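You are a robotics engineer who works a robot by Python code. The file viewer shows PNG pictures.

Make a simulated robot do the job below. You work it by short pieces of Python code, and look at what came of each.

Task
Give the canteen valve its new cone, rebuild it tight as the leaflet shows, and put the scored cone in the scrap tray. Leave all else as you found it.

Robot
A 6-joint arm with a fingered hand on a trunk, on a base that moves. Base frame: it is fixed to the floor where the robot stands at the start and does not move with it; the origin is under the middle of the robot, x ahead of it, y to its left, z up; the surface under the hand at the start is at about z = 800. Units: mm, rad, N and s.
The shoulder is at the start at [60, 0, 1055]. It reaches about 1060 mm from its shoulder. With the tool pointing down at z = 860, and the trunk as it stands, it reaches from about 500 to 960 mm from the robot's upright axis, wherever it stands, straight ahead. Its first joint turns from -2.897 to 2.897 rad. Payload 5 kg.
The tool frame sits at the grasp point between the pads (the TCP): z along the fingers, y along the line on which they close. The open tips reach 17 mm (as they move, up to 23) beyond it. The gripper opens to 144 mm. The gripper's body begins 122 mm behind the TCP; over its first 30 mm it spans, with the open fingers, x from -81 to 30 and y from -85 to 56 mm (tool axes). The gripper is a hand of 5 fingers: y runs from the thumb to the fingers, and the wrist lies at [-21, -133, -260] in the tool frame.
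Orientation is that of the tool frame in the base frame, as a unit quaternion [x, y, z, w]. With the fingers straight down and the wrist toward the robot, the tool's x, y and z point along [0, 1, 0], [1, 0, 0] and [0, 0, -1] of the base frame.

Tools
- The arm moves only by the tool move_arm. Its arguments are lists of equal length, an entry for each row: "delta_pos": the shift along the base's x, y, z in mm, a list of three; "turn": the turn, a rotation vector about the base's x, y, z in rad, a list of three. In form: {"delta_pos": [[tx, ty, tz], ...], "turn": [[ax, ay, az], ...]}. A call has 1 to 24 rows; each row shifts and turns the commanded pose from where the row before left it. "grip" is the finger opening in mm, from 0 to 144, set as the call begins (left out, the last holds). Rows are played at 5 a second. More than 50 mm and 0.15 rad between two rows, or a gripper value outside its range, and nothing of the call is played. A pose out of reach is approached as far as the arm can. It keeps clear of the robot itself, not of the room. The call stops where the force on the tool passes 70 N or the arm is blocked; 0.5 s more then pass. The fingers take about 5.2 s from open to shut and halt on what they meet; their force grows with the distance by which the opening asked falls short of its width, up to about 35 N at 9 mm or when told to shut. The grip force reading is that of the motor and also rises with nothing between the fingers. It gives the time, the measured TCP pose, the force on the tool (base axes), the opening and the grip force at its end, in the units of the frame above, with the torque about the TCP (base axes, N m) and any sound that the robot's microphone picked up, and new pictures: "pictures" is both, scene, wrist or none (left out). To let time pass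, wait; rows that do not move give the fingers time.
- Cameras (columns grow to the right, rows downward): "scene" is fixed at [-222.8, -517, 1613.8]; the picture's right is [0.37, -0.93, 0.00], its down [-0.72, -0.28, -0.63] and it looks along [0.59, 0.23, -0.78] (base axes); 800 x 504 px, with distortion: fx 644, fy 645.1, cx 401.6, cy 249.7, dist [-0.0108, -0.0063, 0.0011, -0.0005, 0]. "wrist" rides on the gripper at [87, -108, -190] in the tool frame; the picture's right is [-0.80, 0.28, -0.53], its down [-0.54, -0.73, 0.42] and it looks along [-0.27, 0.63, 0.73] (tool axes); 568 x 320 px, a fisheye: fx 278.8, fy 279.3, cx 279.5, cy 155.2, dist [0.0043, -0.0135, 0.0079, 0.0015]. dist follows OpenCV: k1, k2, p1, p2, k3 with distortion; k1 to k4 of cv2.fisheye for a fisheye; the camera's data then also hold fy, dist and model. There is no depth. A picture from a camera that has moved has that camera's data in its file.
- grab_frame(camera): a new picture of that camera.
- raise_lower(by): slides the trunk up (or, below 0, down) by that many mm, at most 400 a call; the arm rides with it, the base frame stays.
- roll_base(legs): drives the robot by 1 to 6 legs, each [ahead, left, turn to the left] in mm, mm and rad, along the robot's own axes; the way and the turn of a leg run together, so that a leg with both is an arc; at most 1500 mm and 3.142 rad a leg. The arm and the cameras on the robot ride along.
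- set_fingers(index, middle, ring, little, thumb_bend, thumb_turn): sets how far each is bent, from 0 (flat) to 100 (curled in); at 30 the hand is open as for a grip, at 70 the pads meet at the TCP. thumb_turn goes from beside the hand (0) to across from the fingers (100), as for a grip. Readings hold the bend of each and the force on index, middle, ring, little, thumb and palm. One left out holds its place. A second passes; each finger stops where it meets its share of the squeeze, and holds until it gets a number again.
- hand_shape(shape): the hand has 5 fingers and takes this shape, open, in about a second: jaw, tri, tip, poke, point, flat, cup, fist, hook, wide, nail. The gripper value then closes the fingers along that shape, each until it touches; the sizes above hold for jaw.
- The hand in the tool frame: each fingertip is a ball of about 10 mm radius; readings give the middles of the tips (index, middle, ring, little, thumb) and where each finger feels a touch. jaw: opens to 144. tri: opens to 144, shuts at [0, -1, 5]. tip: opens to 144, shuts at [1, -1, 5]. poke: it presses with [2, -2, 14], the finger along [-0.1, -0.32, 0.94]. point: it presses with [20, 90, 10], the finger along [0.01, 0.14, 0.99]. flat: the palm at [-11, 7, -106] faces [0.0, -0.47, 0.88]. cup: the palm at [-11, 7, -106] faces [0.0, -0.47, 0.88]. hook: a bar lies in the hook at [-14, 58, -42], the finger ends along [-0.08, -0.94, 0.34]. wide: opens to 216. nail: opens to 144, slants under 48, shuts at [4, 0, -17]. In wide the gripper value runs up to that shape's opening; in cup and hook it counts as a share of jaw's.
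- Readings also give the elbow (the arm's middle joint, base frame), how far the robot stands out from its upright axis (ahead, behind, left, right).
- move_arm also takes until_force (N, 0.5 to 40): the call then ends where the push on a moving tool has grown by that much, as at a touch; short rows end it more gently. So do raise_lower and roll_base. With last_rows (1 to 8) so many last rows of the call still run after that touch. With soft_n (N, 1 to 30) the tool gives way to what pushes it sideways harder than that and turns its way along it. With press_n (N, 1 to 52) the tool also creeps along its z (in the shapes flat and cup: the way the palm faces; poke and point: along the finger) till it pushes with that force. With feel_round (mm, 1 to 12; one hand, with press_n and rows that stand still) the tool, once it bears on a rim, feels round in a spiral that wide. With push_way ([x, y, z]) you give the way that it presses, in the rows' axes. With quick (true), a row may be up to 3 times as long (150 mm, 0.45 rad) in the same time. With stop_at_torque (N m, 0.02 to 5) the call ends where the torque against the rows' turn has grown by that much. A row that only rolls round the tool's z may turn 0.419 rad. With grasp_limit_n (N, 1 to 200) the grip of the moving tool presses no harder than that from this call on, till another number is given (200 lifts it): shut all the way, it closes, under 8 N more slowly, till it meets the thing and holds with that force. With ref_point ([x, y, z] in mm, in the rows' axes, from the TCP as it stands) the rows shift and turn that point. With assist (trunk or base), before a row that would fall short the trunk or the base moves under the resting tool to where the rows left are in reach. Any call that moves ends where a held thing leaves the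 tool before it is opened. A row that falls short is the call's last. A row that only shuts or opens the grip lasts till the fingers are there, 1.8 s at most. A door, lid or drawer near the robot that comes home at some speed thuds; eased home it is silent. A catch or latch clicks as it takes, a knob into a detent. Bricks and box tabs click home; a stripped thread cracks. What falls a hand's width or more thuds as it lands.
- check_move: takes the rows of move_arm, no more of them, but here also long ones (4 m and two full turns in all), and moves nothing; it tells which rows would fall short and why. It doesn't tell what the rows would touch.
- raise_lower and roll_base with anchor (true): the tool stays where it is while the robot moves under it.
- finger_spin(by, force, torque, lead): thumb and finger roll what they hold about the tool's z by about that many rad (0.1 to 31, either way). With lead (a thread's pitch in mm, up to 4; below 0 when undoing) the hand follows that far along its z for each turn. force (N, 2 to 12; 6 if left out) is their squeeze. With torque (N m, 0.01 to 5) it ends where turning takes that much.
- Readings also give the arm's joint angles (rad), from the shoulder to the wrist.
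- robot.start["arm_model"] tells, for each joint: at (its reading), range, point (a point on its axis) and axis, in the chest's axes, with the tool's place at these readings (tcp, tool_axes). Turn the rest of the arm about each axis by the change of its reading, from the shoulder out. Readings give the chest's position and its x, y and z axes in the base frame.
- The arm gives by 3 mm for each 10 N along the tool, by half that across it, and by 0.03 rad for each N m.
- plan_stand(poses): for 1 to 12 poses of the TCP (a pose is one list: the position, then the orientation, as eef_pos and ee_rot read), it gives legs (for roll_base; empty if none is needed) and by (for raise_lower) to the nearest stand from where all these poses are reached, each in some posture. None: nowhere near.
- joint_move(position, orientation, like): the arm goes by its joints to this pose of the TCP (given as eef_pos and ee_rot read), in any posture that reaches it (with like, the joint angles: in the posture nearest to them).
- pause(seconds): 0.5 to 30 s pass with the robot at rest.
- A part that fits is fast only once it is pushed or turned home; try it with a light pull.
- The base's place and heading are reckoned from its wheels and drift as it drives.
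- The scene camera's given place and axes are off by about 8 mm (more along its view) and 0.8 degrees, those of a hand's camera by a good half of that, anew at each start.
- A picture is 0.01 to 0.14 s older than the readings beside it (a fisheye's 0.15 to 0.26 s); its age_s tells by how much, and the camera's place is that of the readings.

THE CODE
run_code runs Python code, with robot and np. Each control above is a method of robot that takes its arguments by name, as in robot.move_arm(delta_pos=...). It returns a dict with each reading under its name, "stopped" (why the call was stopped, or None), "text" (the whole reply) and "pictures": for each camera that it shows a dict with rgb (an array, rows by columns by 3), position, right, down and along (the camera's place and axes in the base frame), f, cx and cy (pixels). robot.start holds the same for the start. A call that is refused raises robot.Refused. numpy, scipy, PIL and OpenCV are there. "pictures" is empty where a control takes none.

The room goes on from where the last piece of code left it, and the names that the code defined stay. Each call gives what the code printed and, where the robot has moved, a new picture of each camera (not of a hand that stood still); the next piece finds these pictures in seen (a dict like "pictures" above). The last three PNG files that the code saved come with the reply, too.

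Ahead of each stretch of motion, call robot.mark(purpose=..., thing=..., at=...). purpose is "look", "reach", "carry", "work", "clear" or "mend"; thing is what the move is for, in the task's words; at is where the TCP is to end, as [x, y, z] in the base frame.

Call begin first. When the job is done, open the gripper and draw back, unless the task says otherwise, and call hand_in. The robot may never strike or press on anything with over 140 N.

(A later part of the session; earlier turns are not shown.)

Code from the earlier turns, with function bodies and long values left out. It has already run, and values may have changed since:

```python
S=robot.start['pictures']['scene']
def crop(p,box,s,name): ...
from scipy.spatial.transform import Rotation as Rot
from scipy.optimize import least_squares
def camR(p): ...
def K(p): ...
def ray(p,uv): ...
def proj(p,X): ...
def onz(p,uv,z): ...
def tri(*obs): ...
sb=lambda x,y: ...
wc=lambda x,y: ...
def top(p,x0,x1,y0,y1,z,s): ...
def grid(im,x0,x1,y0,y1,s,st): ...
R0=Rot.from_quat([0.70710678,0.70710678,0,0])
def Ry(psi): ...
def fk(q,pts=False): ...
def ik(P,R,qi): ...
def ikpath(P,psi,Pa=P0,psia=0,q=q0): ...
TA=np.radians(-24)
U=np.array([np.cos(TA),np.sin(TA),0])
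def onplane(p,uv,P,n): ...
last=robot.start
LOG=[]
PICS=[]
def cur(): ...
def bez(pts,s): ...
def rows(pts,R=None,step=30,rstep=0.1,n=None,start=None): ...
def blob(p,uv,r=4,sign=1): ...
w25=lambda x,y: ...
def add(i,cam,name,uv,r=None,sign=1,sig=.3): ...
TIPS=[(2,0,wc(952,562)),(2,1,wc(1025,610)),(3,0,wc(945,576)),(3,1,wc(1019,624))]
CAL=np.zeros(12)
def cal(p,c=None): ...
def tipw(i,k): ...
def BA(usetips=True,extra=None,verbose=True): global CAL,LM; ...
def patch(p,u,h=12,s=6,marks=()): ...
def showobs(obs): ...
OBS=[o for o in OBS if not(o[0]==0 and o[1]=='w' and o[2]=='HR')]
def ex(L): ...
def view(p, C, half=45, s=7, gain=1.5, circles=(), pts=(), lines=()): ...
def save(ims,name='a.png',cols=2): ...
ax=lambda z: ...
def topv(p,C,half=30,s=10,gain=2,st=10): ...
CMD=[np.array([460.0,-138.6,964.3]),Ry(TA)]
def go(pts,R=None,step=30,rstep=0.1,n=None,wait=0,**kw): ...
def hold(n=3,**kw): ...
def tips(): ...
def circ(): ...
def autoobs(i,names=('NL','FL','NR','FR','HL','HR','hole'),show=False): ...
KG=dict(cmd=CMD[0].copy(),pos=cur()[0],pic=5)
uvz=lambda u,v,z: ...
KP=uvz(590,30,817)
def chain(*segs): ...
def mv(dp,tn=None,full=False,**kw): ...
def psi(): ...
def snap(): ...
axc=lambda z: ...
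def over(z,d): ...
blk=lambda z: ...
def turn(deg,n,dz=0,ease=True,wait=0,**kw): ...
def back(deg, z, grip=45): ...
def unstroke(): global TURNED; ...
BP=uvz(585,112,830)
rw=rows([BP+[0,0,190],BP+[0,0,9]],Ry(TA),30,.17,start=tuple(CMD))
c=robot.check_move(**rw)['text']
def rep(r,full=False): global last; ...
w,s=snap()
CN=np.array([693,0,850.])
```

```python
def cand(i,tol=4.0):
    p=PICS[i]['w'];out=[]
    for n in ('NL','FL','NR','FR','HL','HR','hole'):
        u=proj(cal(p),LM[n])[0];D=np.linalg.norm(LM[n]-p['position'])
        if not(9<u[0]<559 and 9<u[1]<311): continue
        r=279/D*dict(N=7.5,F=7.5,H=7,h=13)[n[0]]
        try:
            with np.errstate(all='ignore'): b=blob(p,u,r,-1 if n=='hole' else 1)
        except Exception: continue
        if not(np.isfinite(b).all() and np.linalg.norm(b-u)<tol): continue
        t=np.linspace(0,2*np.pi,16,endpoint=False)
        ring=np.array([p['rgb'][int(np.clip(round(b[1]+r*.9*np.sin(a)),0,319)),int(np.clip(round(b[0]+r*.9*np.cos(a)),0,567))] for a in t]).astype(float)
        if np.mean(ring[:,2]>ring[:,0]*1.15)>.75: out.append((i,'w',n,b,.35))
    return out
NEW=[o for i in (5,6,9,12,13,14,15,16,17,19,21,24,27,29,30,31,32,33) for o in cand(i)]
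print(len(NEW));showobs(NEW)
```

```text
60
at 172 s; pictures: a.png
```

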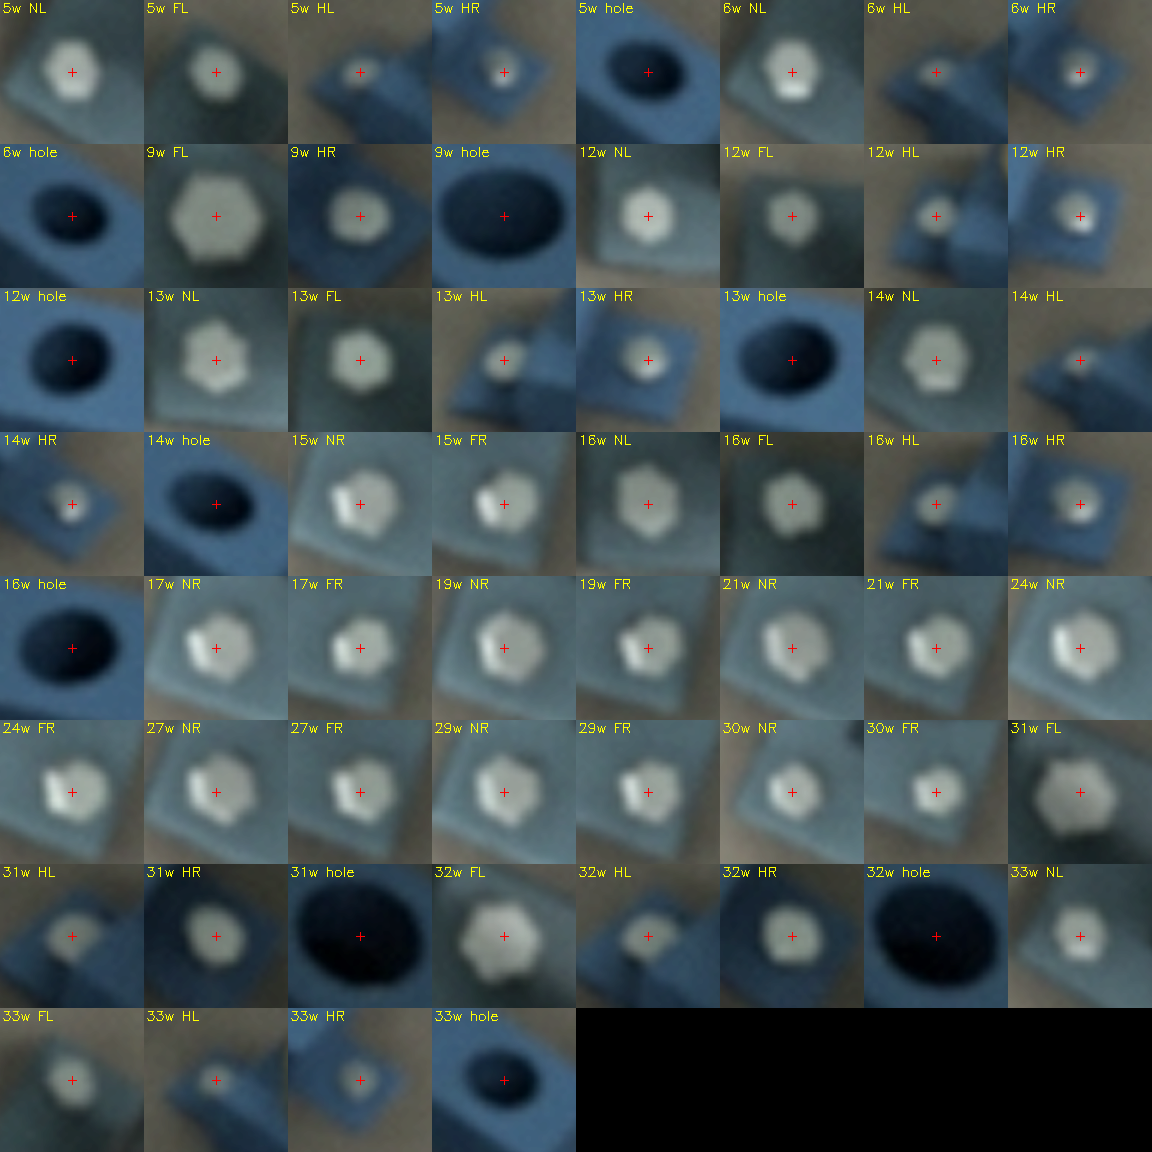

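```python
TC_=[];RR=[]
for P in PICS:
    Rt=Rot.from_quat(P['rot']);TC_.append(Rt.inv().apply(P['w']['position']-P['pos']));RR.append(Rt.inv()*Rot.from_matrix(camR(P['w'])))
TC_=np.array(TC_);tcam=TC_.mean(0);Rcam=Rot.concatenate(RR).mean();print(tcam,TC_.std(0),np.array([(Rcam.inv()*r).as_rotvec() for r in RR]).std(0))
def fuse(P):
    p=P['w']
    if 'raw' in p: return
    Rt=Rot.concatenate([Rot.from_quat(P['rot']),Rot.from_matrix(camR(p))*Rcam.inv()]).mean()
    p['raw']=(p['position'],camR(p));p['position']=.5*(p['position']+P['pos']+Rt.apply(tcam));p['right'],p['down'],p['along']=(Rt*Rcam).as_matrix().T
    P['Rt']=Rt;P['tcp']=p['position']-Rt.apply(tcam)
for P in PICS: fuse(P)
more=[]
for i,ns in [(5,['NR']),(6,['NR','FL']),(14,['FL','NR']),(33,['NR']),(15,['NL']),(17,['NL']),(19,['NL']),(21,['NL']),(24,['NL']),(27,['NL']),(29,['NL']),(30,['NL'])]:
    for n in ns:
        p=PICS[i]['w'];u=proj(cal(p),LM[n])[0];b=blob(p,u,279/np.linalg.norm(LM[n]-p['position'])*7)
        if np.linalg.norm(b-u)<4: more.append((i,'w',n,b,.45))
print(len(more))
OBS0=list(OBS)
OBS=OBS0+[o[:4]+((1.0,) if o[2]=='HL' else (.4,)) for o in NEW]+more
STALE={1,2,3,4,7,8,10,11}
def BA(usetips=True,extra=None):
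    global CAL,LM,DP
    names=sorted({o[2] for o in OBS});X0=[LM[n] if n in LM else tri(*[(cal(PICS[o[0]][o[1]]),o[3]) for o in OBS if o[2]==n])[0] for n in names]
    idx=sorted({o[0] for o in OBS if o[1]=='w'});groups={}
    for o in OBS: groups.setdefault((o[0],o[1]),[]).append(o)
    sg=np.array([[5]*3+[.02]*3 if i in STALE else [.6]*3+[.0012]*3 for i in idx]);n0=12+3*len(names)
    def f(x):
        L=dict(zip(names,x[12:n0].reshape(-1,3)));D=dict(zip(idx,x[n0:].reshape(-1,6)));r=[]
        for (i,cam),g in groups.items():
            c=x[:12].copy()
            if cam=='w': c[:6]+=D[i]
            r+=list(((proj(cal(PICS[i][cam],c),[L[o[2]] for o in g])-[o[3] for o in g])/np.array([[o[4]] for o in g])).ravel())
        if usetips:
            for i,k,u in TIPS: r+=list((proj(cal(PICS[i]['w'],x),PICS[i]['tcp']+PICS[i]['Rt'].apply(PICS[i]['tips'][k]))[0]-u)/2.)
        if extra: r+=list(extra(L))
        return np.r_[r,x[:12]/np.array([4,4,5,.006,.006,.006,6,6,10,.012,.012,.012]),(x[n0:].reshape(-1,6)/sg).ravel()]
    sol=least_squares(f,np.r_[CAL,np.ravel(X0),np.zeros(6*len(idx))],x_scale='jac',loss='soft_l1',f_scale=2,max_nfev=15)
    CAL=sol.x[:12];LM=dict(zip(names,sol.x[12:n0].reshape(-1,3)));DP=dict(zip(idx,sol.x[n0:].reshape(-1,6)));sd=np.sqrt(np.diag(np.linalg.inv(sol.jac.T@sol.jac)))
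    print('cal',CAL,sd[:3],'cost',sol.cost,len(OBS))
    for j,n in enumerate(names): print(n,LM[n].round(1),sd[12+3*j:15+3*j].round(1))
    print('centre',(LM['NL']+LM['NR']+LM['FL']+LM['FR'])/4, 'ang',np.degrees(np.arctan2(*(LM['NL']-LM['NR'])[:2])),np.degrees(np.arctan2(*(LM['HL']-LM['HR'])[:2])))
    print('tips res',[ (proj(cal(PICS[i]['w']),PICS[i]['tcp']+PICS[i]['Rt'].apply(PICS[i]['tips'][k]))[0]-u).round(1) for i,k,u in TIPS])
BA(True,ex)
for i in DP:
    if 'cmd' in PICS[i]: print(i,DP[i][:3].round(1),(DP[i][3:]*1000).round(1),'tcp-cmd',(PICS[i]['tcp']-PICS[i]['cmd']).round(1))
```

```text
[  87.283 -107.926 -189.39 ] [0.888 0.889 0.937] [0.001 0.001 0.001]
14
cal [ 5.681  2.636  0.501 -0.006  0.009  0.001 -3.537 -6.82  -8.787 -0.012
  0.005 -0.002] [0.983 0.889 1.222] cost 44.21139090515024 112
FL [506.8 -92.  813.8] [0.4 0.4 1.5]
FR [ 444.1 -228.7  813.7] [0.4 0.3 1.5]
HL [712.4  32.5 804.8] [1.5 0.9 1.9]
HR [659.6 -82.2 804.8] [1.1 0.6 1.9]
LT [ 442.1 -360.8 1066.9] [1.4 1.  1.9]
NL [460.4 -71.4 813.7] [0.4 0.4 1.5]
NR [ 398.3 -208.   813.6] [0.3 0.3 1.5]
TB [1007.8  -42.6  795.7] [6.3 2.4 4.2]
TC [480.8 195.5 795.7] [2.3 3.2 4.2]
hole [673.3 -49.8 822.7] [1.1 0.7 1.8]
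centre [ 452.417 -150.029  813.704] ang 24.461108025963046 24.72521002391461
tips res [array([ 0.1, -0. ]), array([ 0.1, -0. ]), array([ 0.4, -0.1]), array([ 0.3, -0.7])]
9 [-0.2 -0.2  0.2] [ 0.2 -0.2 -0.2] tcp-cmd [-1.1  0.6 -1.6]
12 [ 0.5 -0.7  0.2] [1.1 0.6 0.2] tcp-cmd [-2.3  1.1 -1.2]
13 [ 0.1  0.2 -0.1] [-0.1 -0.1 -0.4] tcp-cmd [-0.9  0.5 -0.7]
14 [0.2 0.3 0.5] [-0.8  0.6 -0. ] tcp-cmd [-1.3 -0.3 -0.2]
15 [ 0.5  0.2 -0.2] [-0.1  0.4 -0.4] tcp-cmd [-1.  -1.3 -1.8]
16 [-0.2 -0.2 -0.2] [ 0.4 -0.4 -0.1] tcp-cmd [-1.1  0.4 -0.8]
17 [-0.  -0.3  0.1] [ 0.4 -0.   0.1] tcp-cmd [-1.  -1.4 -1.9]
19 [-0.1  0.   0.1] [ 0.1 -0.1 -0.1] tcp-cmd [-0.1 -0.6 -4. ]
21 [-0.5 -0.3  0.1] [ 0.2 -0.4  0.3] tcp-cmd [-0.3 -0.5 -4.8]
24 [-0.2  0.1 -0.2] [-0.1 -0.4 -0.2] tcp-cmd [ 0.1 -0.1 -3.9]
27 [ 0.4 -0.2  0.2] [ 0.3  0.5 -0.1] tcp-cmd [-1.3 -0.6 -4.6]
29 [-0.   0.3 -0.1] [-0.4 -0.1 -0.2] tcp-cmd [-1.1  0.7 -0.5]
30 [ 0.2  0.2 -0.1] [-0.3  0.4 -0. ] tcp-cmd [-2.1  0.  -0.8]
31 [-0.1  0.2 -0.2] [-0.5  0.1  0.7] tcp-cmd [-1.3  0.3 -0.1]
32 [-0.2  0.5  0.1] [-0.6  0.1  0.4] tcp-cmd [-1.2  1.2  0.5]
33 [-0.2 -0.1 -0.2] [ 0.2 -0.4  0.3] tcp-cmd [-1.3  0.4  0.2]
at 172 s; pictures: none, as the robot has not moved
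```

```python
SH=np.array([-1.2,.3,-.5]);CMD[0]=CMD[0]+SH;KP=KP+SH;BP=BP+SH;KG['cmd']=KG['cmd']+SH
AX=np.array([452.4,-150.0]);AXC=AX.copy()
_cal=cal
def cal(p,c=None):
    if c is None and 'dp' in p: c=CAL.copy();c[:6]+=p['dp']
    return _cal(p,c)
def refine(i,verbose=True):
    P=PICS[i];fuse(P);p=P['w'];p.pop('dp',None);g=cand(i,3.0)
    for n in ('NL','NR','FL'):
        if n not in [o[2] for o in g]:
            u=proj(cal(p),LM[n])[0]
            if 9<u[0]<559 and 9<u[1]<311:
                with np.errstate(all='ignore'):
                    try: b=blob(p,u,279/np.linalg.norm(LM[n]-p['position'])*7)
                    except Exception: continue
                if np.linalg.norm(b-u)<2 and p['rgb'][int(b[1]),int(b[0])].min()>70: g.append((i,'w',n,b,.5))
    def f(d):
        c=CAL.copy();c[:6]+=d
        return np.r_[np.ravel([(proj(_cal(p,c),LM[o[2]])[0]-o[3])/(1. if o[2]=='HL' else .4) for o in g]),d/np.array([.6]*3+[.0012]*3)]
    sol=least_squares(f,np.zeros(6),x_scale=[1]*3+[.002]*3,loss='soft_l1',f_scale=2);p['dp']=sol.x
    Rm=camR(p);P['tcp2']=p['position']+Rm@sol.x[:3]+Rm@Rot.from_rotvec(sol.x[3:]).apply(Rm.T@(P['tcp']-p['position']))
    if verbose: print('pic',i,[o[2] for o in g],'cost %.1f'%sol.cost,'tcp',P['tcp'].round(1),'refined',P['tcp2'].round(1))
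_snap=snap
def snap():
    w,s=_snap();refine(len(PICS)-1);return w,s
for i in (5,6,9,12,13,14,16,29,30,31,32,33): refine(i)
def rect(C,a,b,deg):
    t=np.radians(deg);u=np.array([np.cos(t),np.sin(t),0]);v=np.array([-np.sin(t),np.cos(t),0])
    return [np.array(C)+x*a/2*u+y*b/2*v for x,y in[(-1,-1),(1,-1),(1,1),(-1,1),(-1,-1)]]
def unview(p,C,half,s,xy):
    p=cal(p);C=np.array(C,float);o=p['position'];a=C-o;a/=np.linalg.norm(a);r=np.cross(a,[0,0,1.]);r/=np.linalg.norm(r);d=np.cross(a,r)
    return p,proj(p,C+(xy[0]%(2*half*s)/s-half)*r+(xy[1]%(2*half*s)/s-half)*d)[0]
NC=np.array([697.5,2.5]);nc=lambda z:np.r_[NC,z]
cs=[(nc(823),10),(nc(845),10.5),(LM['hole'],10)]
save([view(p,nc(840),30,10,circles=cs,lines=[rect(nc(858),6,14,-24.5)]) for p in (PICS[32]['w'],PICS[13]['w'],PICS[33]['w'],S)],'b.png')
cs=[(ax(918),4),(ax(892),10),(ax(877),9.5),(ax(860),10.5),(ax(857),15)]
save([view(p,ax(882),40,8,circles=cs) for p in (PICS[33]['w'],PICS[33]['s'],PICS[30]['w'])],'a.png')
```

```text
pic 5 ['NL', 'FL', 'HL', 'HR', 'hole', 'NR'] cost 1.2 tcp [ 448.8 -148.5  926.2] refined [ 448.9 -148.2  926.2]
pic 6 ['NL', 'HL', 'HR', 'hole', 'NR', 'FL'] cost 2.5 tcp [ 449.9 -147.8  931.4] refined [ 449.5 -148.   931.5]
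pic 9 ['FL', 'HR', 'hole'] cost 2.3 tcp [ 550.1 -211.9  820.2] refined [ 550.4 -211.7  820. ]
pic 12 ['NL', 'FL', 'HL', 'HR', 'hole'] cost 2.8 tcp [ 448.1 -146.9  953.8] refined [ 448.7 -147.7  954.3]
pic 13 ['NL', 'FL', 'HL', 'HR', 'hole'] cost 0.5 tcp [ 449.4 -147.5  880.3] refined [ 449.1 -147.5  880.3]
pic 14 ['NL', 'HL', 'HR', 'hole', 'NR', 'FL'] cost 2.1 tcp [ 448.8 -149.4  880.9] refined [ 448.6 -149.9  880.5]
pic 16 ['NL', 'FL', 'HL', 'HR', 'hole'] cost 0.6 tcp [ 450.1 -147.   880.8] refined [ 450.5 -146.8  880.8]
pic 29 ['NR', 'FR', 'NL'] cost 0.4 tcp [ 451.5 -150.9  890.5] refined [ 451.5 -151.3  890.4]
pic 30 ['NR', 'FR', 'NL'] cost 0.7 tcp [ 451.  -152.3  972.2] refined [ 451.3 -152.5  972.4]
pic 31 ['FL', 'HL', 'HR', 'hole'] cost 2.4 tcp [ 578.7 -135.3  830.2] refined [ 578.3 -135.1  830.1]
pic 32 ['FL', 'HL', 'HR', 'hole'] cost 1.8 tcp [ 578.8 -134.5  830.8] refined [ 578.3 -134.5  830.4]
pic 33 ['NL', 'FL', 'HL', 'HR', 'hole', 'NR'] cost 1.0 tcp [ 452.  -148.9  962.2] refined [ 452.1 -148.5  962.2]
at 172 s; pictures: b.png, a.png
```

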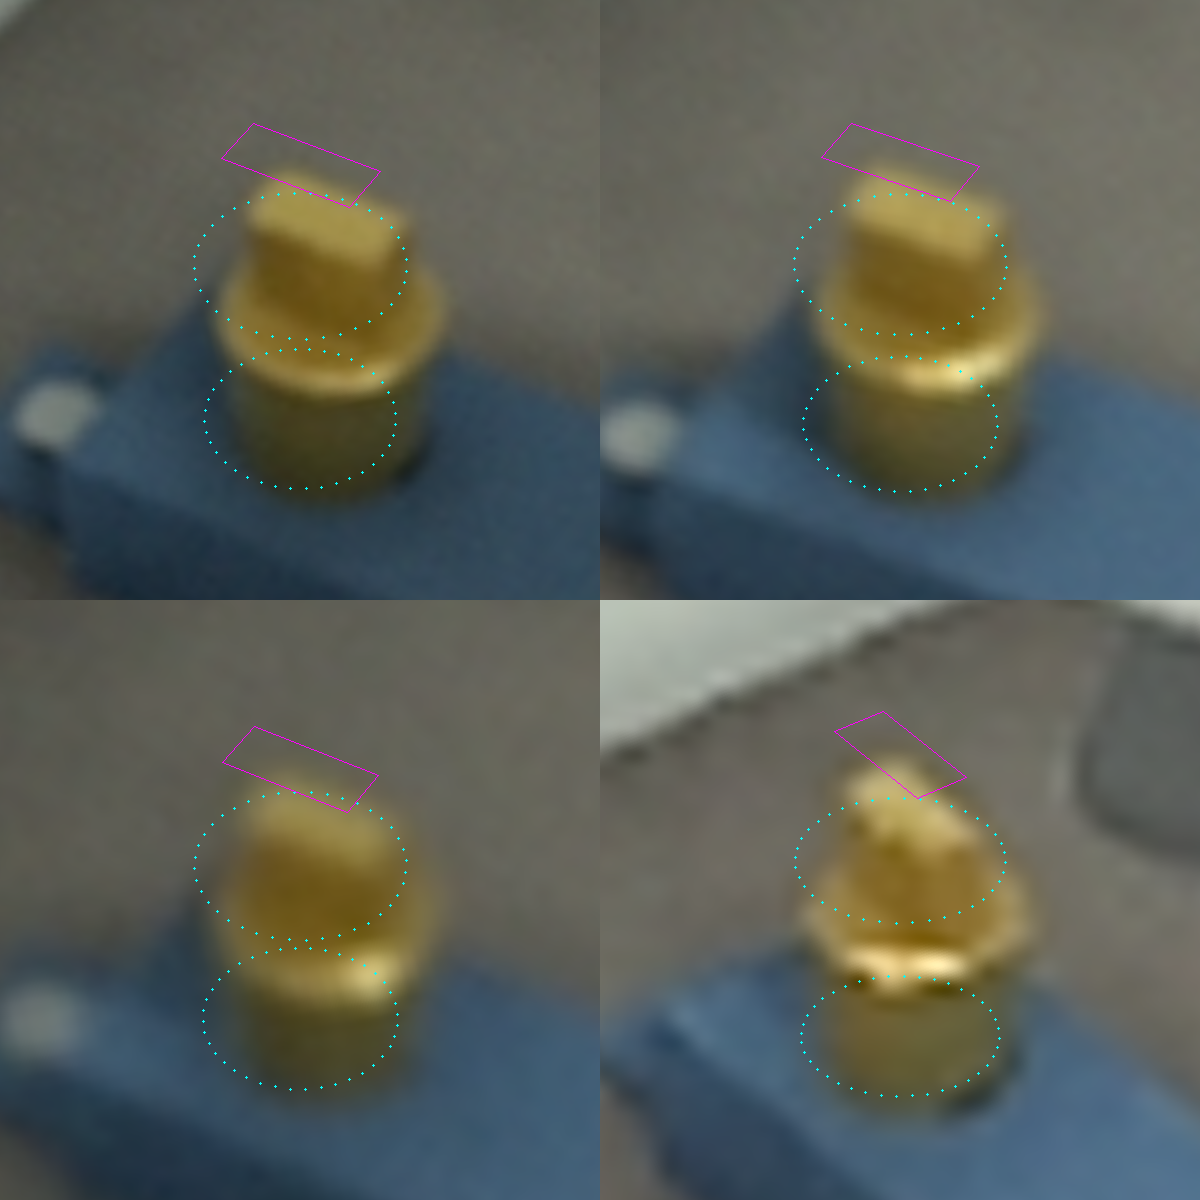

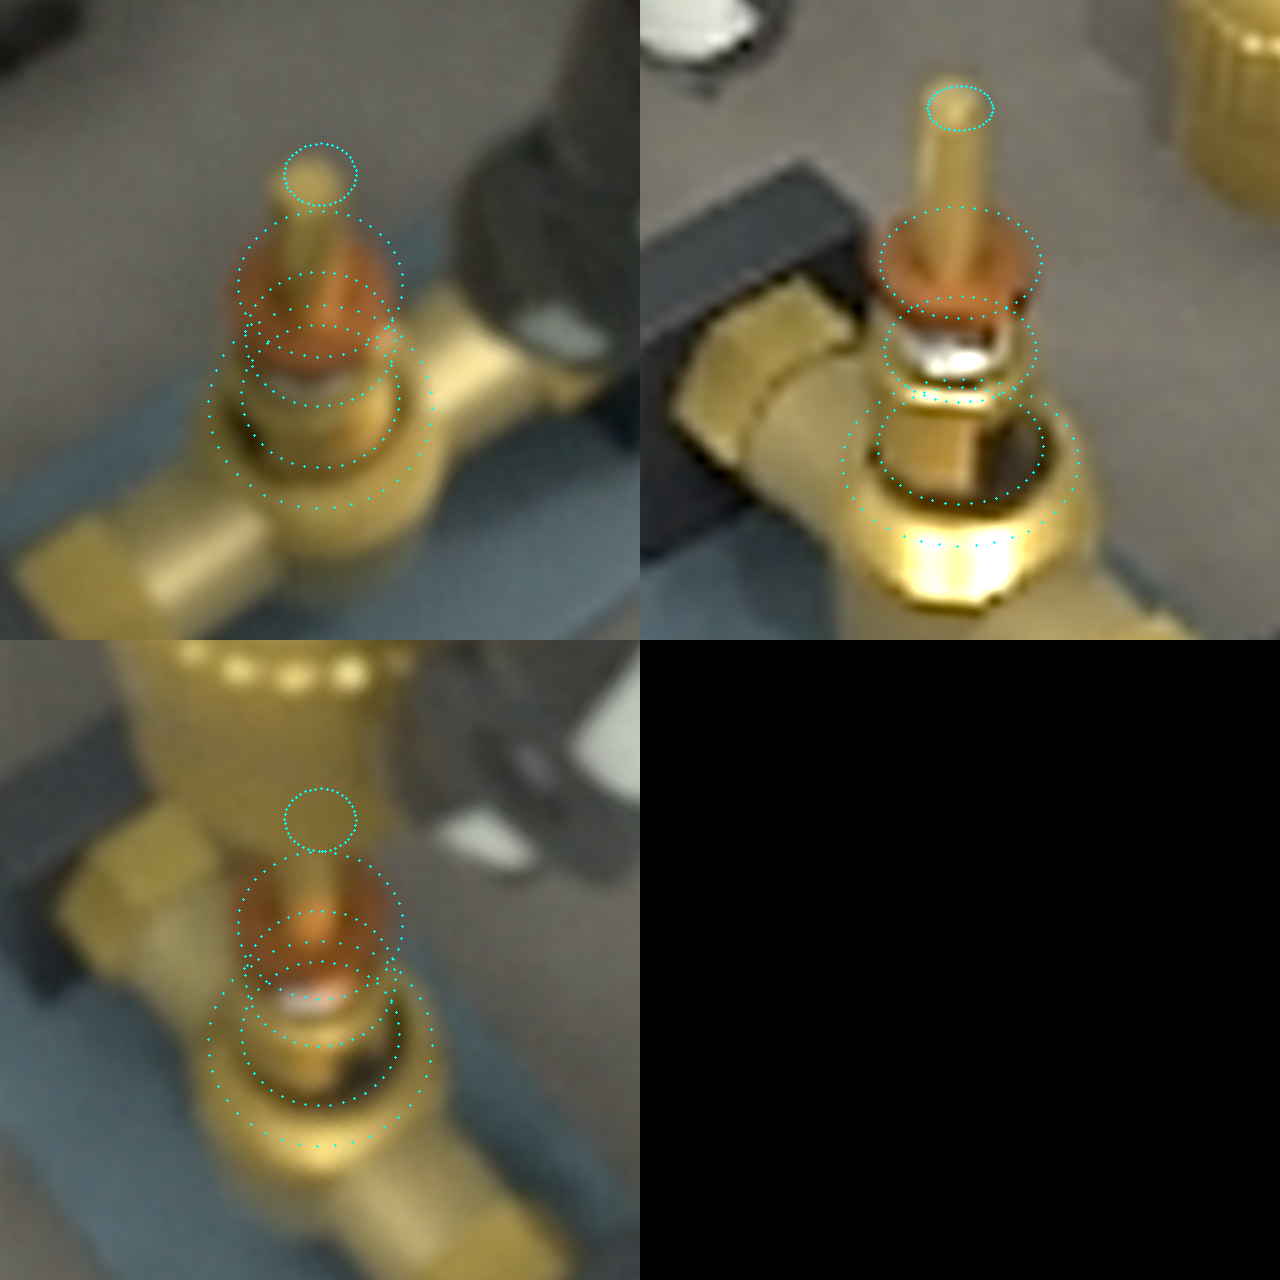

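```python
rep(robot.hand_shape(shape='tip'));print(last['fingertips'])
SP=np.array([452.4,-149.2])
G=np.r_[SP,914]-Ry(TA).apply([.5,-.5,0])
go([G+[0,0,25],G],n=18,wait=5,grip=22)
print(last['fingertips'])
w,s=snap();save([view(p,ax(900),40,8,circles=[(np.r_[SP,918],4)],pts=list(tips())) for p in (w,s)])
```

```text
t 172.6 pos [451.3, -148.6, 961.8] ypr [-24.   -0.4  -0.1] F [-0.6, 0.2, 1.0] T [-0.01, 0.03, 0.01] w 130.5 ff [0.1, 0.0, 0.1] stop None {}
[[0.7, 81.7, 4.0], [-13.4, -6.6, -64.3], [-35.8, -10.1, -79.5], [-52.1, -12.2, -87.7], [0.7, -82.1, 3.1]]
t 177.5 pos [451.1, -149.9, 915.2] ypr [-23.9  -0.3  -0. ] F [0.0, -0.3, 0.3] T [0.01, 0.03, 0.0] w 20.3 ff [0.0, 0.0, 0.0] stop None {'mean force': [-0.2, -0.14, -0.21]}
   cmd [ 452.7 -149.9  914. ] -24.0
[[3.6, 21.1, 5.7], [-14.8, -5.1, -66.7], [-35.8, -10.1, -79.5], [-52.1, -12.2, -87.7], [0.1, -22.4, 4.9]]
pic 34
pic 34 ['NL', 'FL', 'HL', 'HR', 'hole', 'NR'] cost 0.9 tcp [ 451.9 -149.8  915.2] refined [ 452.  -149.7  915.3]
at 178 s; pictures: scene, wrist, a.png
```

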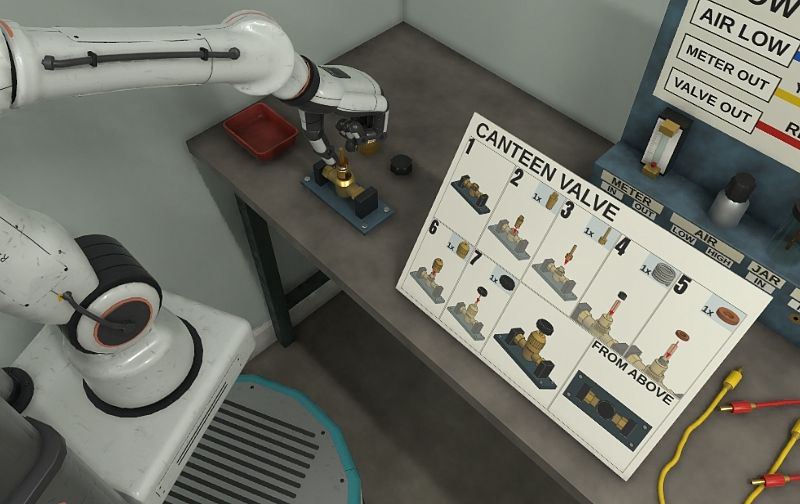

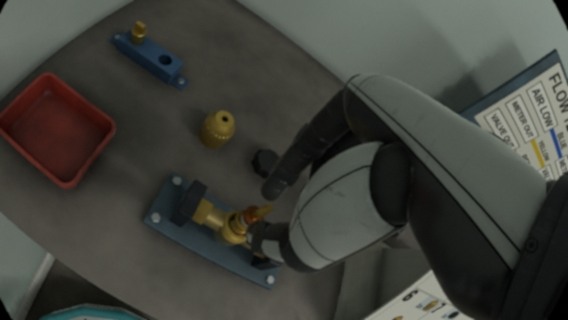

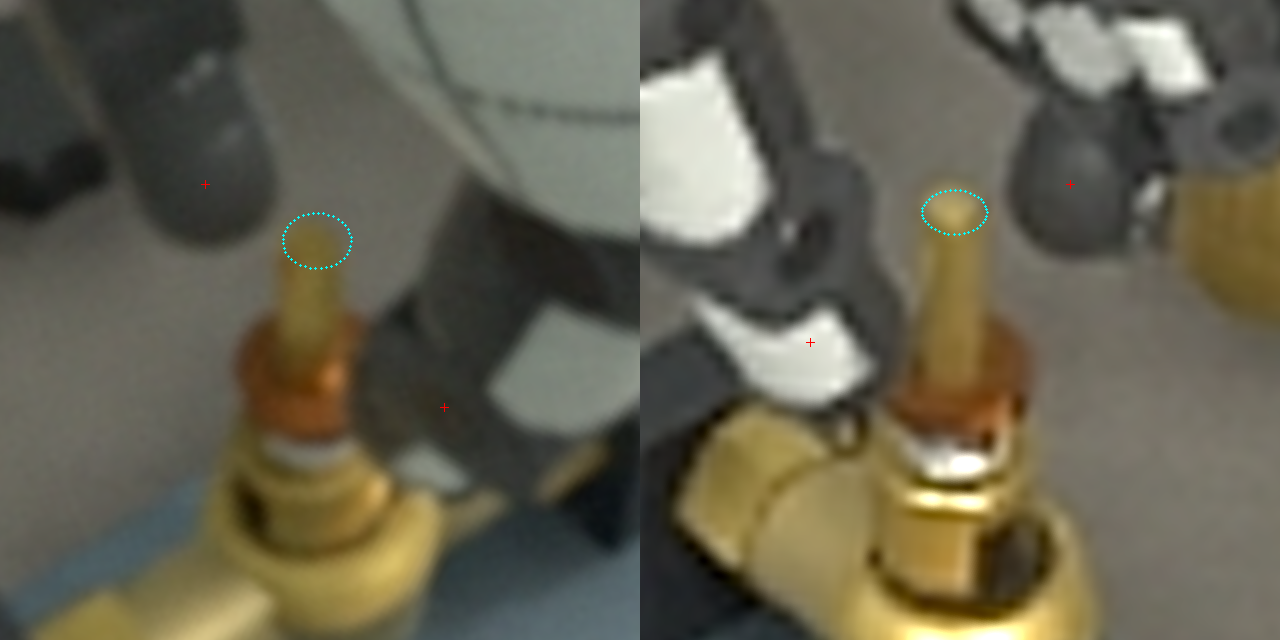

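```python
mv([list(.7*U+[0,0,-1.5])]+[[0,0,0]]*7,grip=0,grasp_limit_n=9);print(last['fingertips'][0],last['fingertips'][4],last['gripper_force'])
w,s=snap();save([view(p,ax(900),40,8,circles=[(np.r_[SP,918],4)],pts=list(tips())) for p in (w,s)])
```

```text
t 179.6 pos [452.8, -150.2, 911.9] ypr [-23.9  -0.4  -0.1] F [0.3, -0.3, -0.1] T [0.05, -0.01, -0.02] w 3.2 ff [8.6, 0.0, 8.3] stop None {'mean force': [0.21, -0.12, 0.03], 'touch': [[0.5, 4.2, 6.1], None, None, None, [1.3, -3.8, 3.8]]}
   cmd [ 453.3 -150.1  912.5] -24.0
[2.0, 10.9, 5.5] [-0.8, -12.6, 3.8] 8.9
pic 35
pic 35 ['NL', 'FL', 'HL', 'HR', 'hole', 'NR'] cost 4.1 tcp [ 453.1 -149.7  912.4] refined [ 452.6 -149.6  913. ]
at 180 s; pictures: scene, wrist, a.png
```

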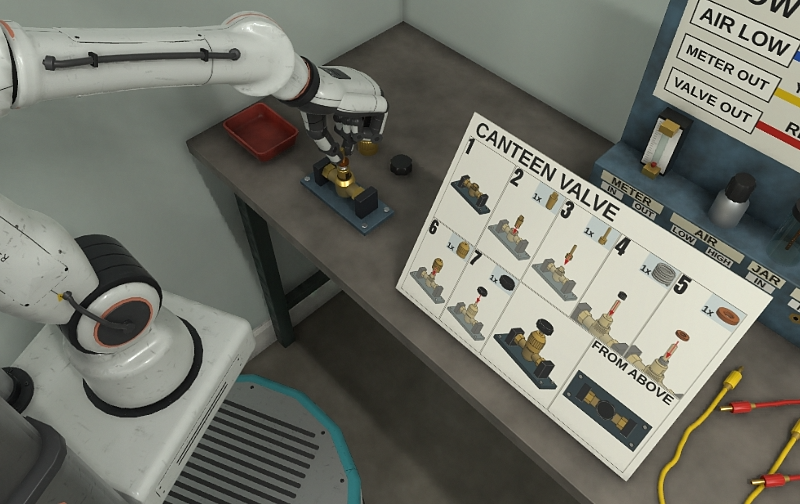

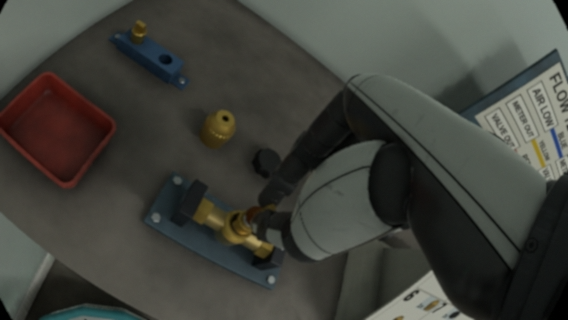

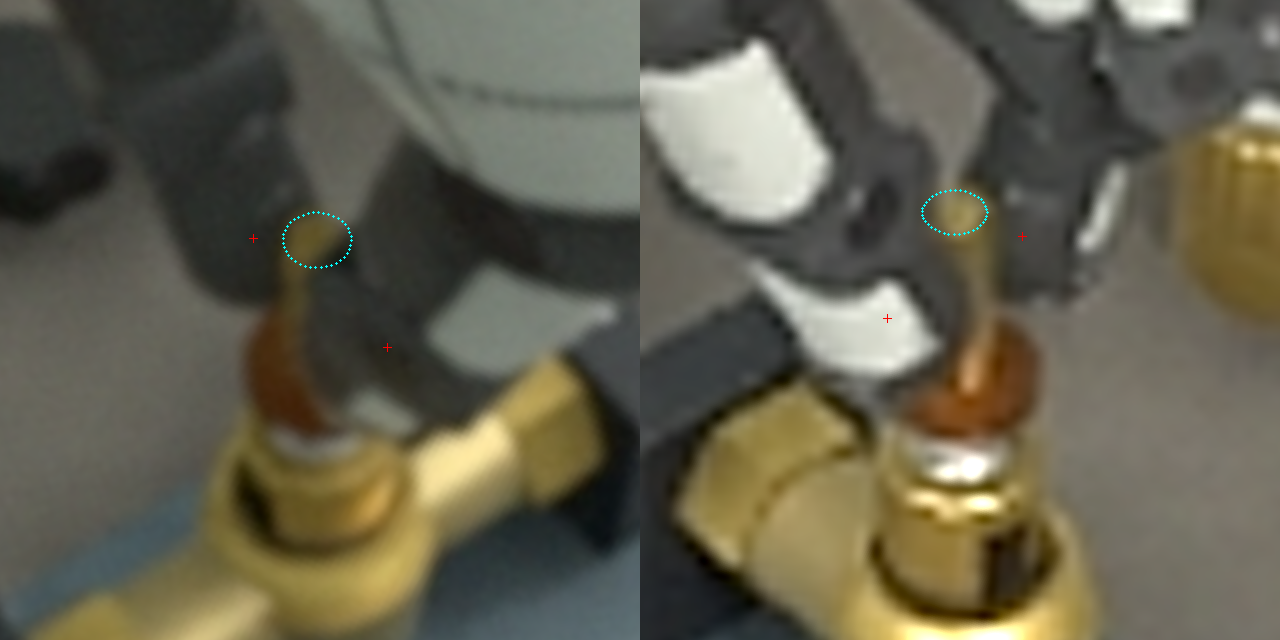

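```python
SG=dict(cmd=CMD[0].copy(),pic=35)
robot.mark(purpose='carry',thing='spindle with spring and washer, to a clear spot on the bench',at=uvz(560,185,853).tolist())
mv([[0,0,2],[0,0,3],[0,0,4],[0,0,5],[0,0,5],[0,0,3]]+[[0,0,0]]*3);print(last['fingertips'][0],last['fingertips'][4])
w,s=snap();save([view(p,ax(895),45,7.5,circles=[(np.r_[SP,940],4),(np.r_[SP,881],9.7)],lines=[rect(ax(870),6,14,-24.5)]) for p in (w,s)])
```

```text
t 181.5 pos [452.1, -148.7, 935.1] ypr [-23.9  -0.3  -0. ] F [-0.5, 0.0, -0.7] T [0.0, -0.01, -0.03] w 3.5 ff [9.1, 0.1, 9.0] stop None {'mean force': [0.15, 0.06, -0.42], 'touch': [[0.7, 4.0, 5.0], None, None, None, [-0.1, -4.0, 4.0]]}
   cmd [ 453.3 -150.1  934.5] -24.0
[2.0, 10.9, 5.5] [-2.2, -11.8, 3.7]
pic 36
pic 36 ['NL', 'FL', 'NR', 'HL', 'HR', 'hole'] cost 2.4 tcp [ 453.1 -148.   935.2] refined [ 453.1 -148.6  935.8]
at 182 s; pictures: scene, wrist, a.png
```

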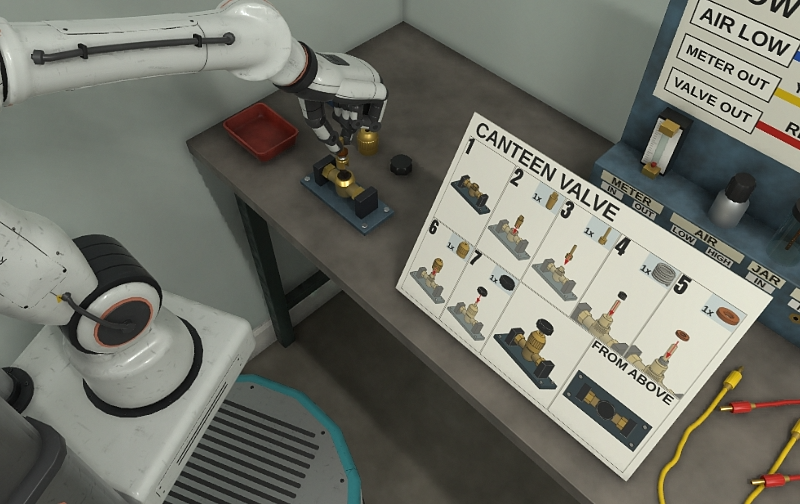

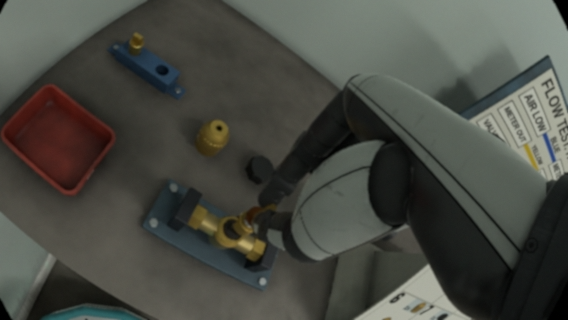

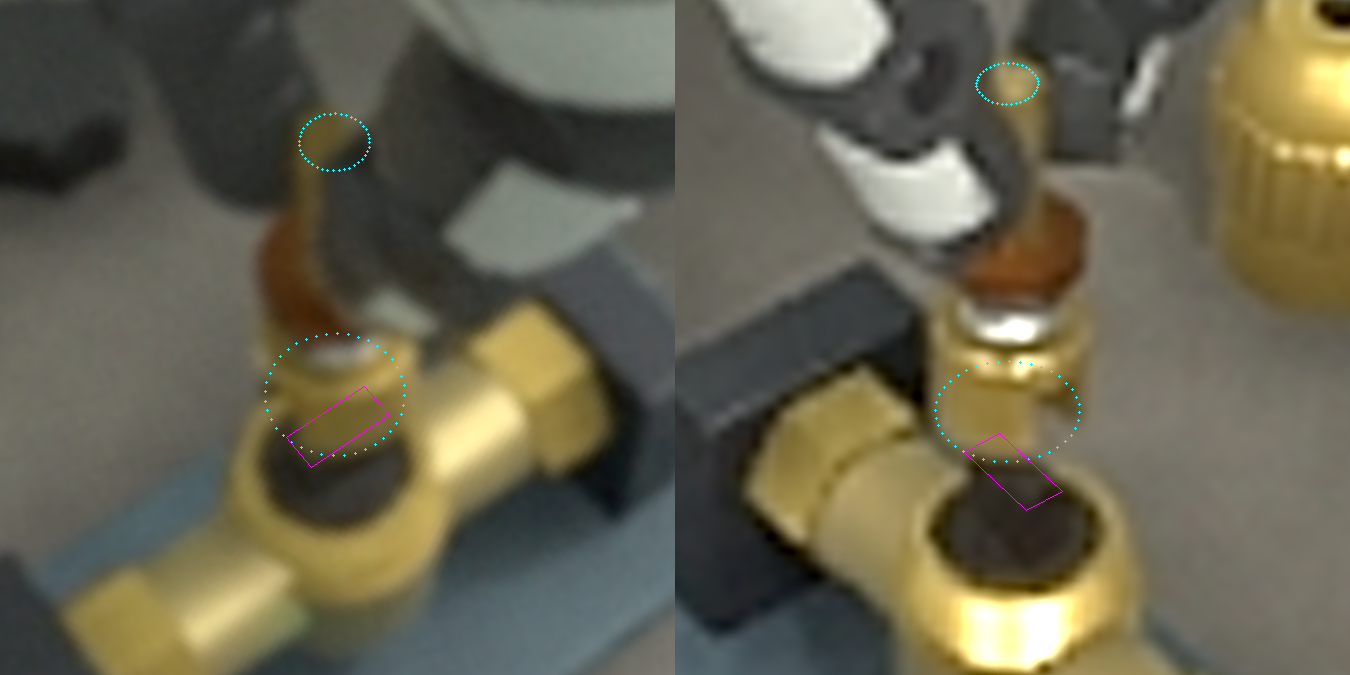

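```python
SPP=uvz(555,182,853)
robot.mark(purpose='carry',thing='spindle with spring and washer, to a clear spot on the bench',at=SPP.tolist())
go([CMD[0]+[0,0,35],SPP+[0,0,140],SPP+[0,0,8]],None,20,wait=3)
w,s=snap();c=CMD[0]
save([view(p,c-[0,0,25],45,7.5,circles=[(c+[0,0,5],4),(c-[0,0,54],10.2)]) for p in (w,s)])
save([view(s,ax(862),30,11,gain=g,lines=[rect(ax(870),6,14,-24.5)] if g<3 else []) for g in (2.5,4)],'b.png')
```

```text
t 185.4 pos [579.0, -57.6, 861.9] ypr [-23.9  -0.3  -0. ] F [0.6, 0.5, -1.9] T [0.0, 0.0, -0.02] w 3.5 ff [9.0, 0.1, 9.0] stop None {'mean force': [0.24, 0.7, -1.04], 'touch': [[0.8, 4.4, 4.6], None, None, None, [-0.7, -4.4, 4.2]]}
   cmd [581.  -59.5 861. ] -24.0
pic 37
pic 37 ['FL', 'HL', 'HR', 'hole'] cost 3.9 tcp [579.5 -58.2 861.4] refined [579.8 -57.8 861.8]
at 185 s; pictures: scene, wrist, a.png, b.png
```

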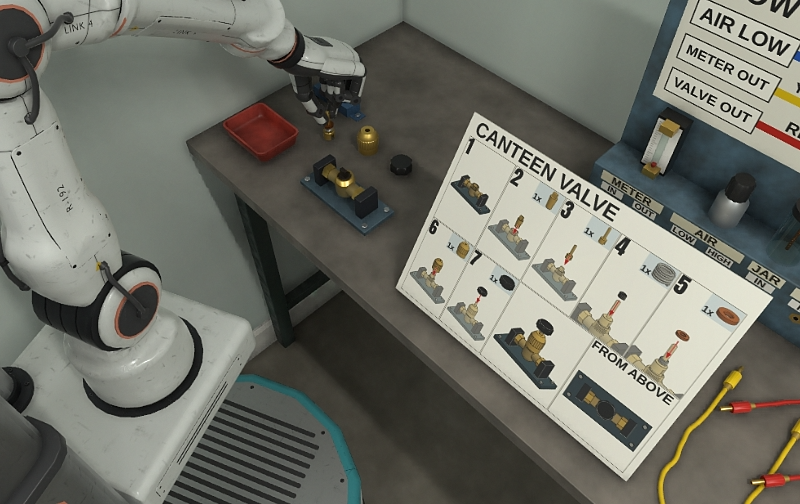

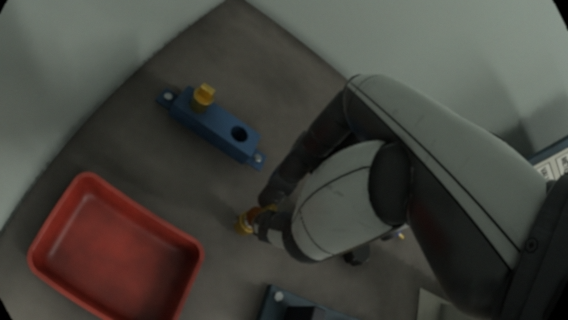

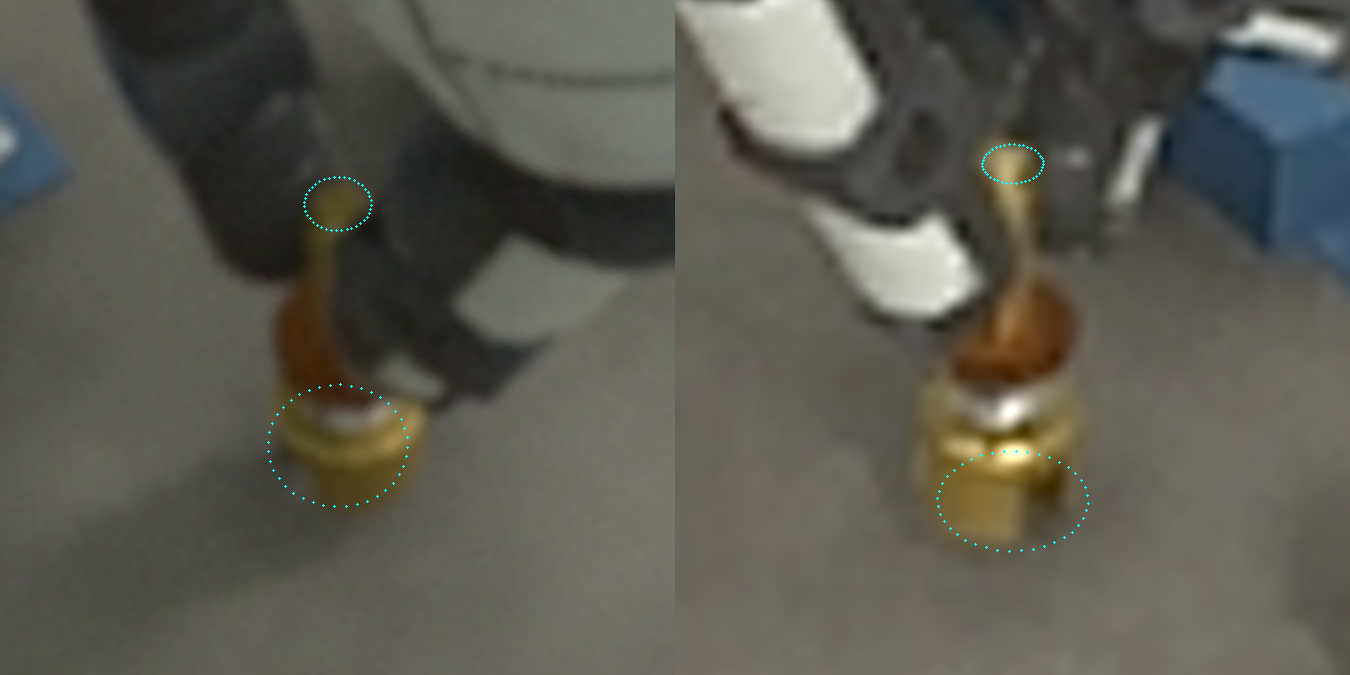

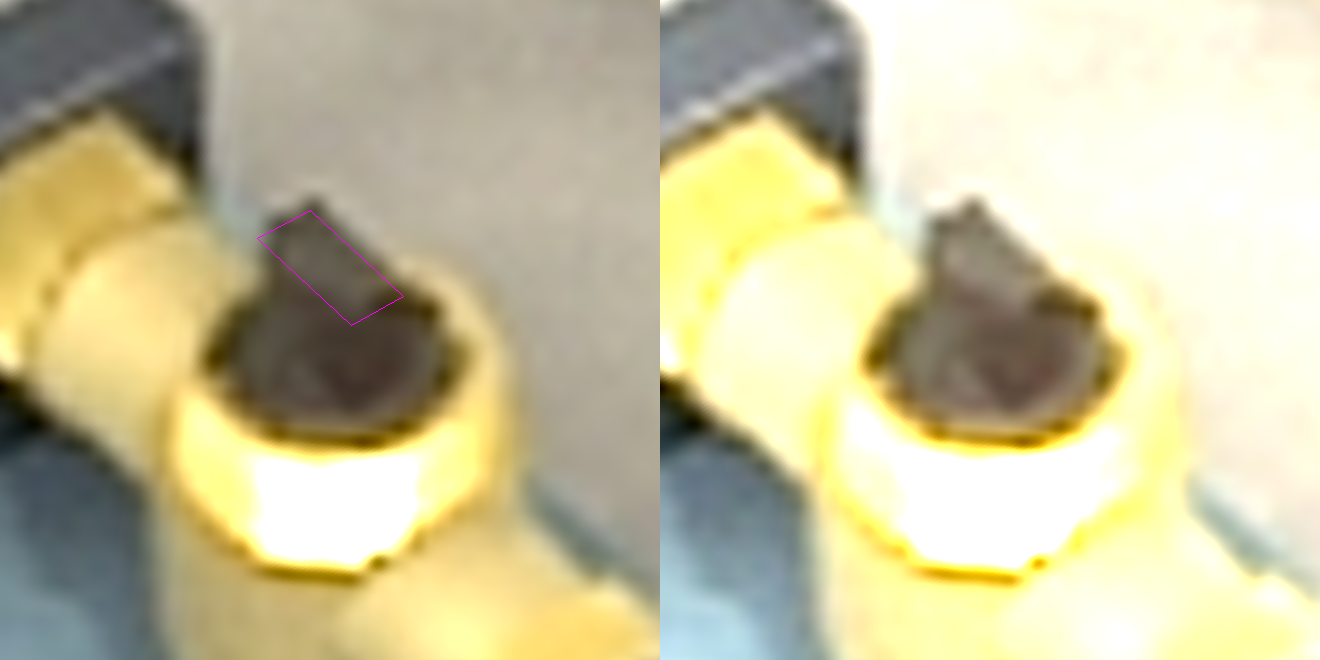

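```python
mv([[0,0,-2]]*2+[[0,0,-1]]*10,until_force=2.5)
hold(3);w,s=snap();c=CMD[0].copy()
ims=[view(p,c-[0,0,25],45,7.5,circles=[(c+[0,0,5],4),(c-[0,0,54],10.2)]) for p in (w,s)]
if LOG[-2]['stopped'] and abs(c[2]-853)<3:
    SPP=CMD[0].copy()
    robot.mark(purpose='clear',thing='spindle',at=(c+[0,0,50]).tolist())
    hold(5,grip=24);w,s=snap()
    ims+=[view(p,c-[0,0,25],45,7.5,circles=[(c+[0,0,5],4),(c-[0,0,54],10.2)]) for p in (w,s)]
save(ims)
```

```text
t 187.9 pos [578.6, -59.3, 853.4] ypr [-23.9  -0.3  -0. ] F [0.2, 0.1, 0.1] T [-0.04, 0.0, -0.04] w 3.0 ff [8.6, 0.1, 8.6] stop stopped in row 10: the force on the tool changed by as much as was asked; the commanded pose now lies on the row's line, as far along as the tool got {'touch': [[1.4, 4.2, 6.0], None, None, None, [-0.1, -3.3, 4.7]]}
   cmd [581.  -59.5 853.4] -24.0
t 188.5 pos [578.6, -59.3, 853.4] ypr [-23.9  -0.3  -0. ] F [-1.2, 0.1, 0.3] T [-0.01, 0.0, 0.01] w 3.0 ff [8.7, 0.0, 8.8] stop None {'mean force': [0.15, 0.09, 0.23], 'touch': [[0.9, 4.3, 4.2], None, None, None, [0.0, -3.9, 4.0]]}
   cmd [581.  -59.5 853.4] -24.0
pic 38
pic 38 ['FL', 'HL', 'HR', 'hole'] cost 2.4 tcp [579.4 -58.9 853.7] refined [579.6 -58.1 853.1]
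t 190.7 pos [580.8, -59.2, 851.9] ypr [-24.1  -0.2   0. ] F [0.0, -0.2, -0.7] T [-0.01, 0.0, 0.02] w 22.6 ff [0.0, 0.0, 0.0] stop None {'mean force': [-0.01, -0.08, 0.29]}
   cmd [581.  -59.5 853.4] -24.0
pic 39
pic 39 ['FL', 'HL', 'HR', 'hole'] cost 5.4 tcp [581.5 -58.6 851.7] refined [581.2 -58.6 852.2]
at 191 s; pictures: scene, wrist, a.png
```

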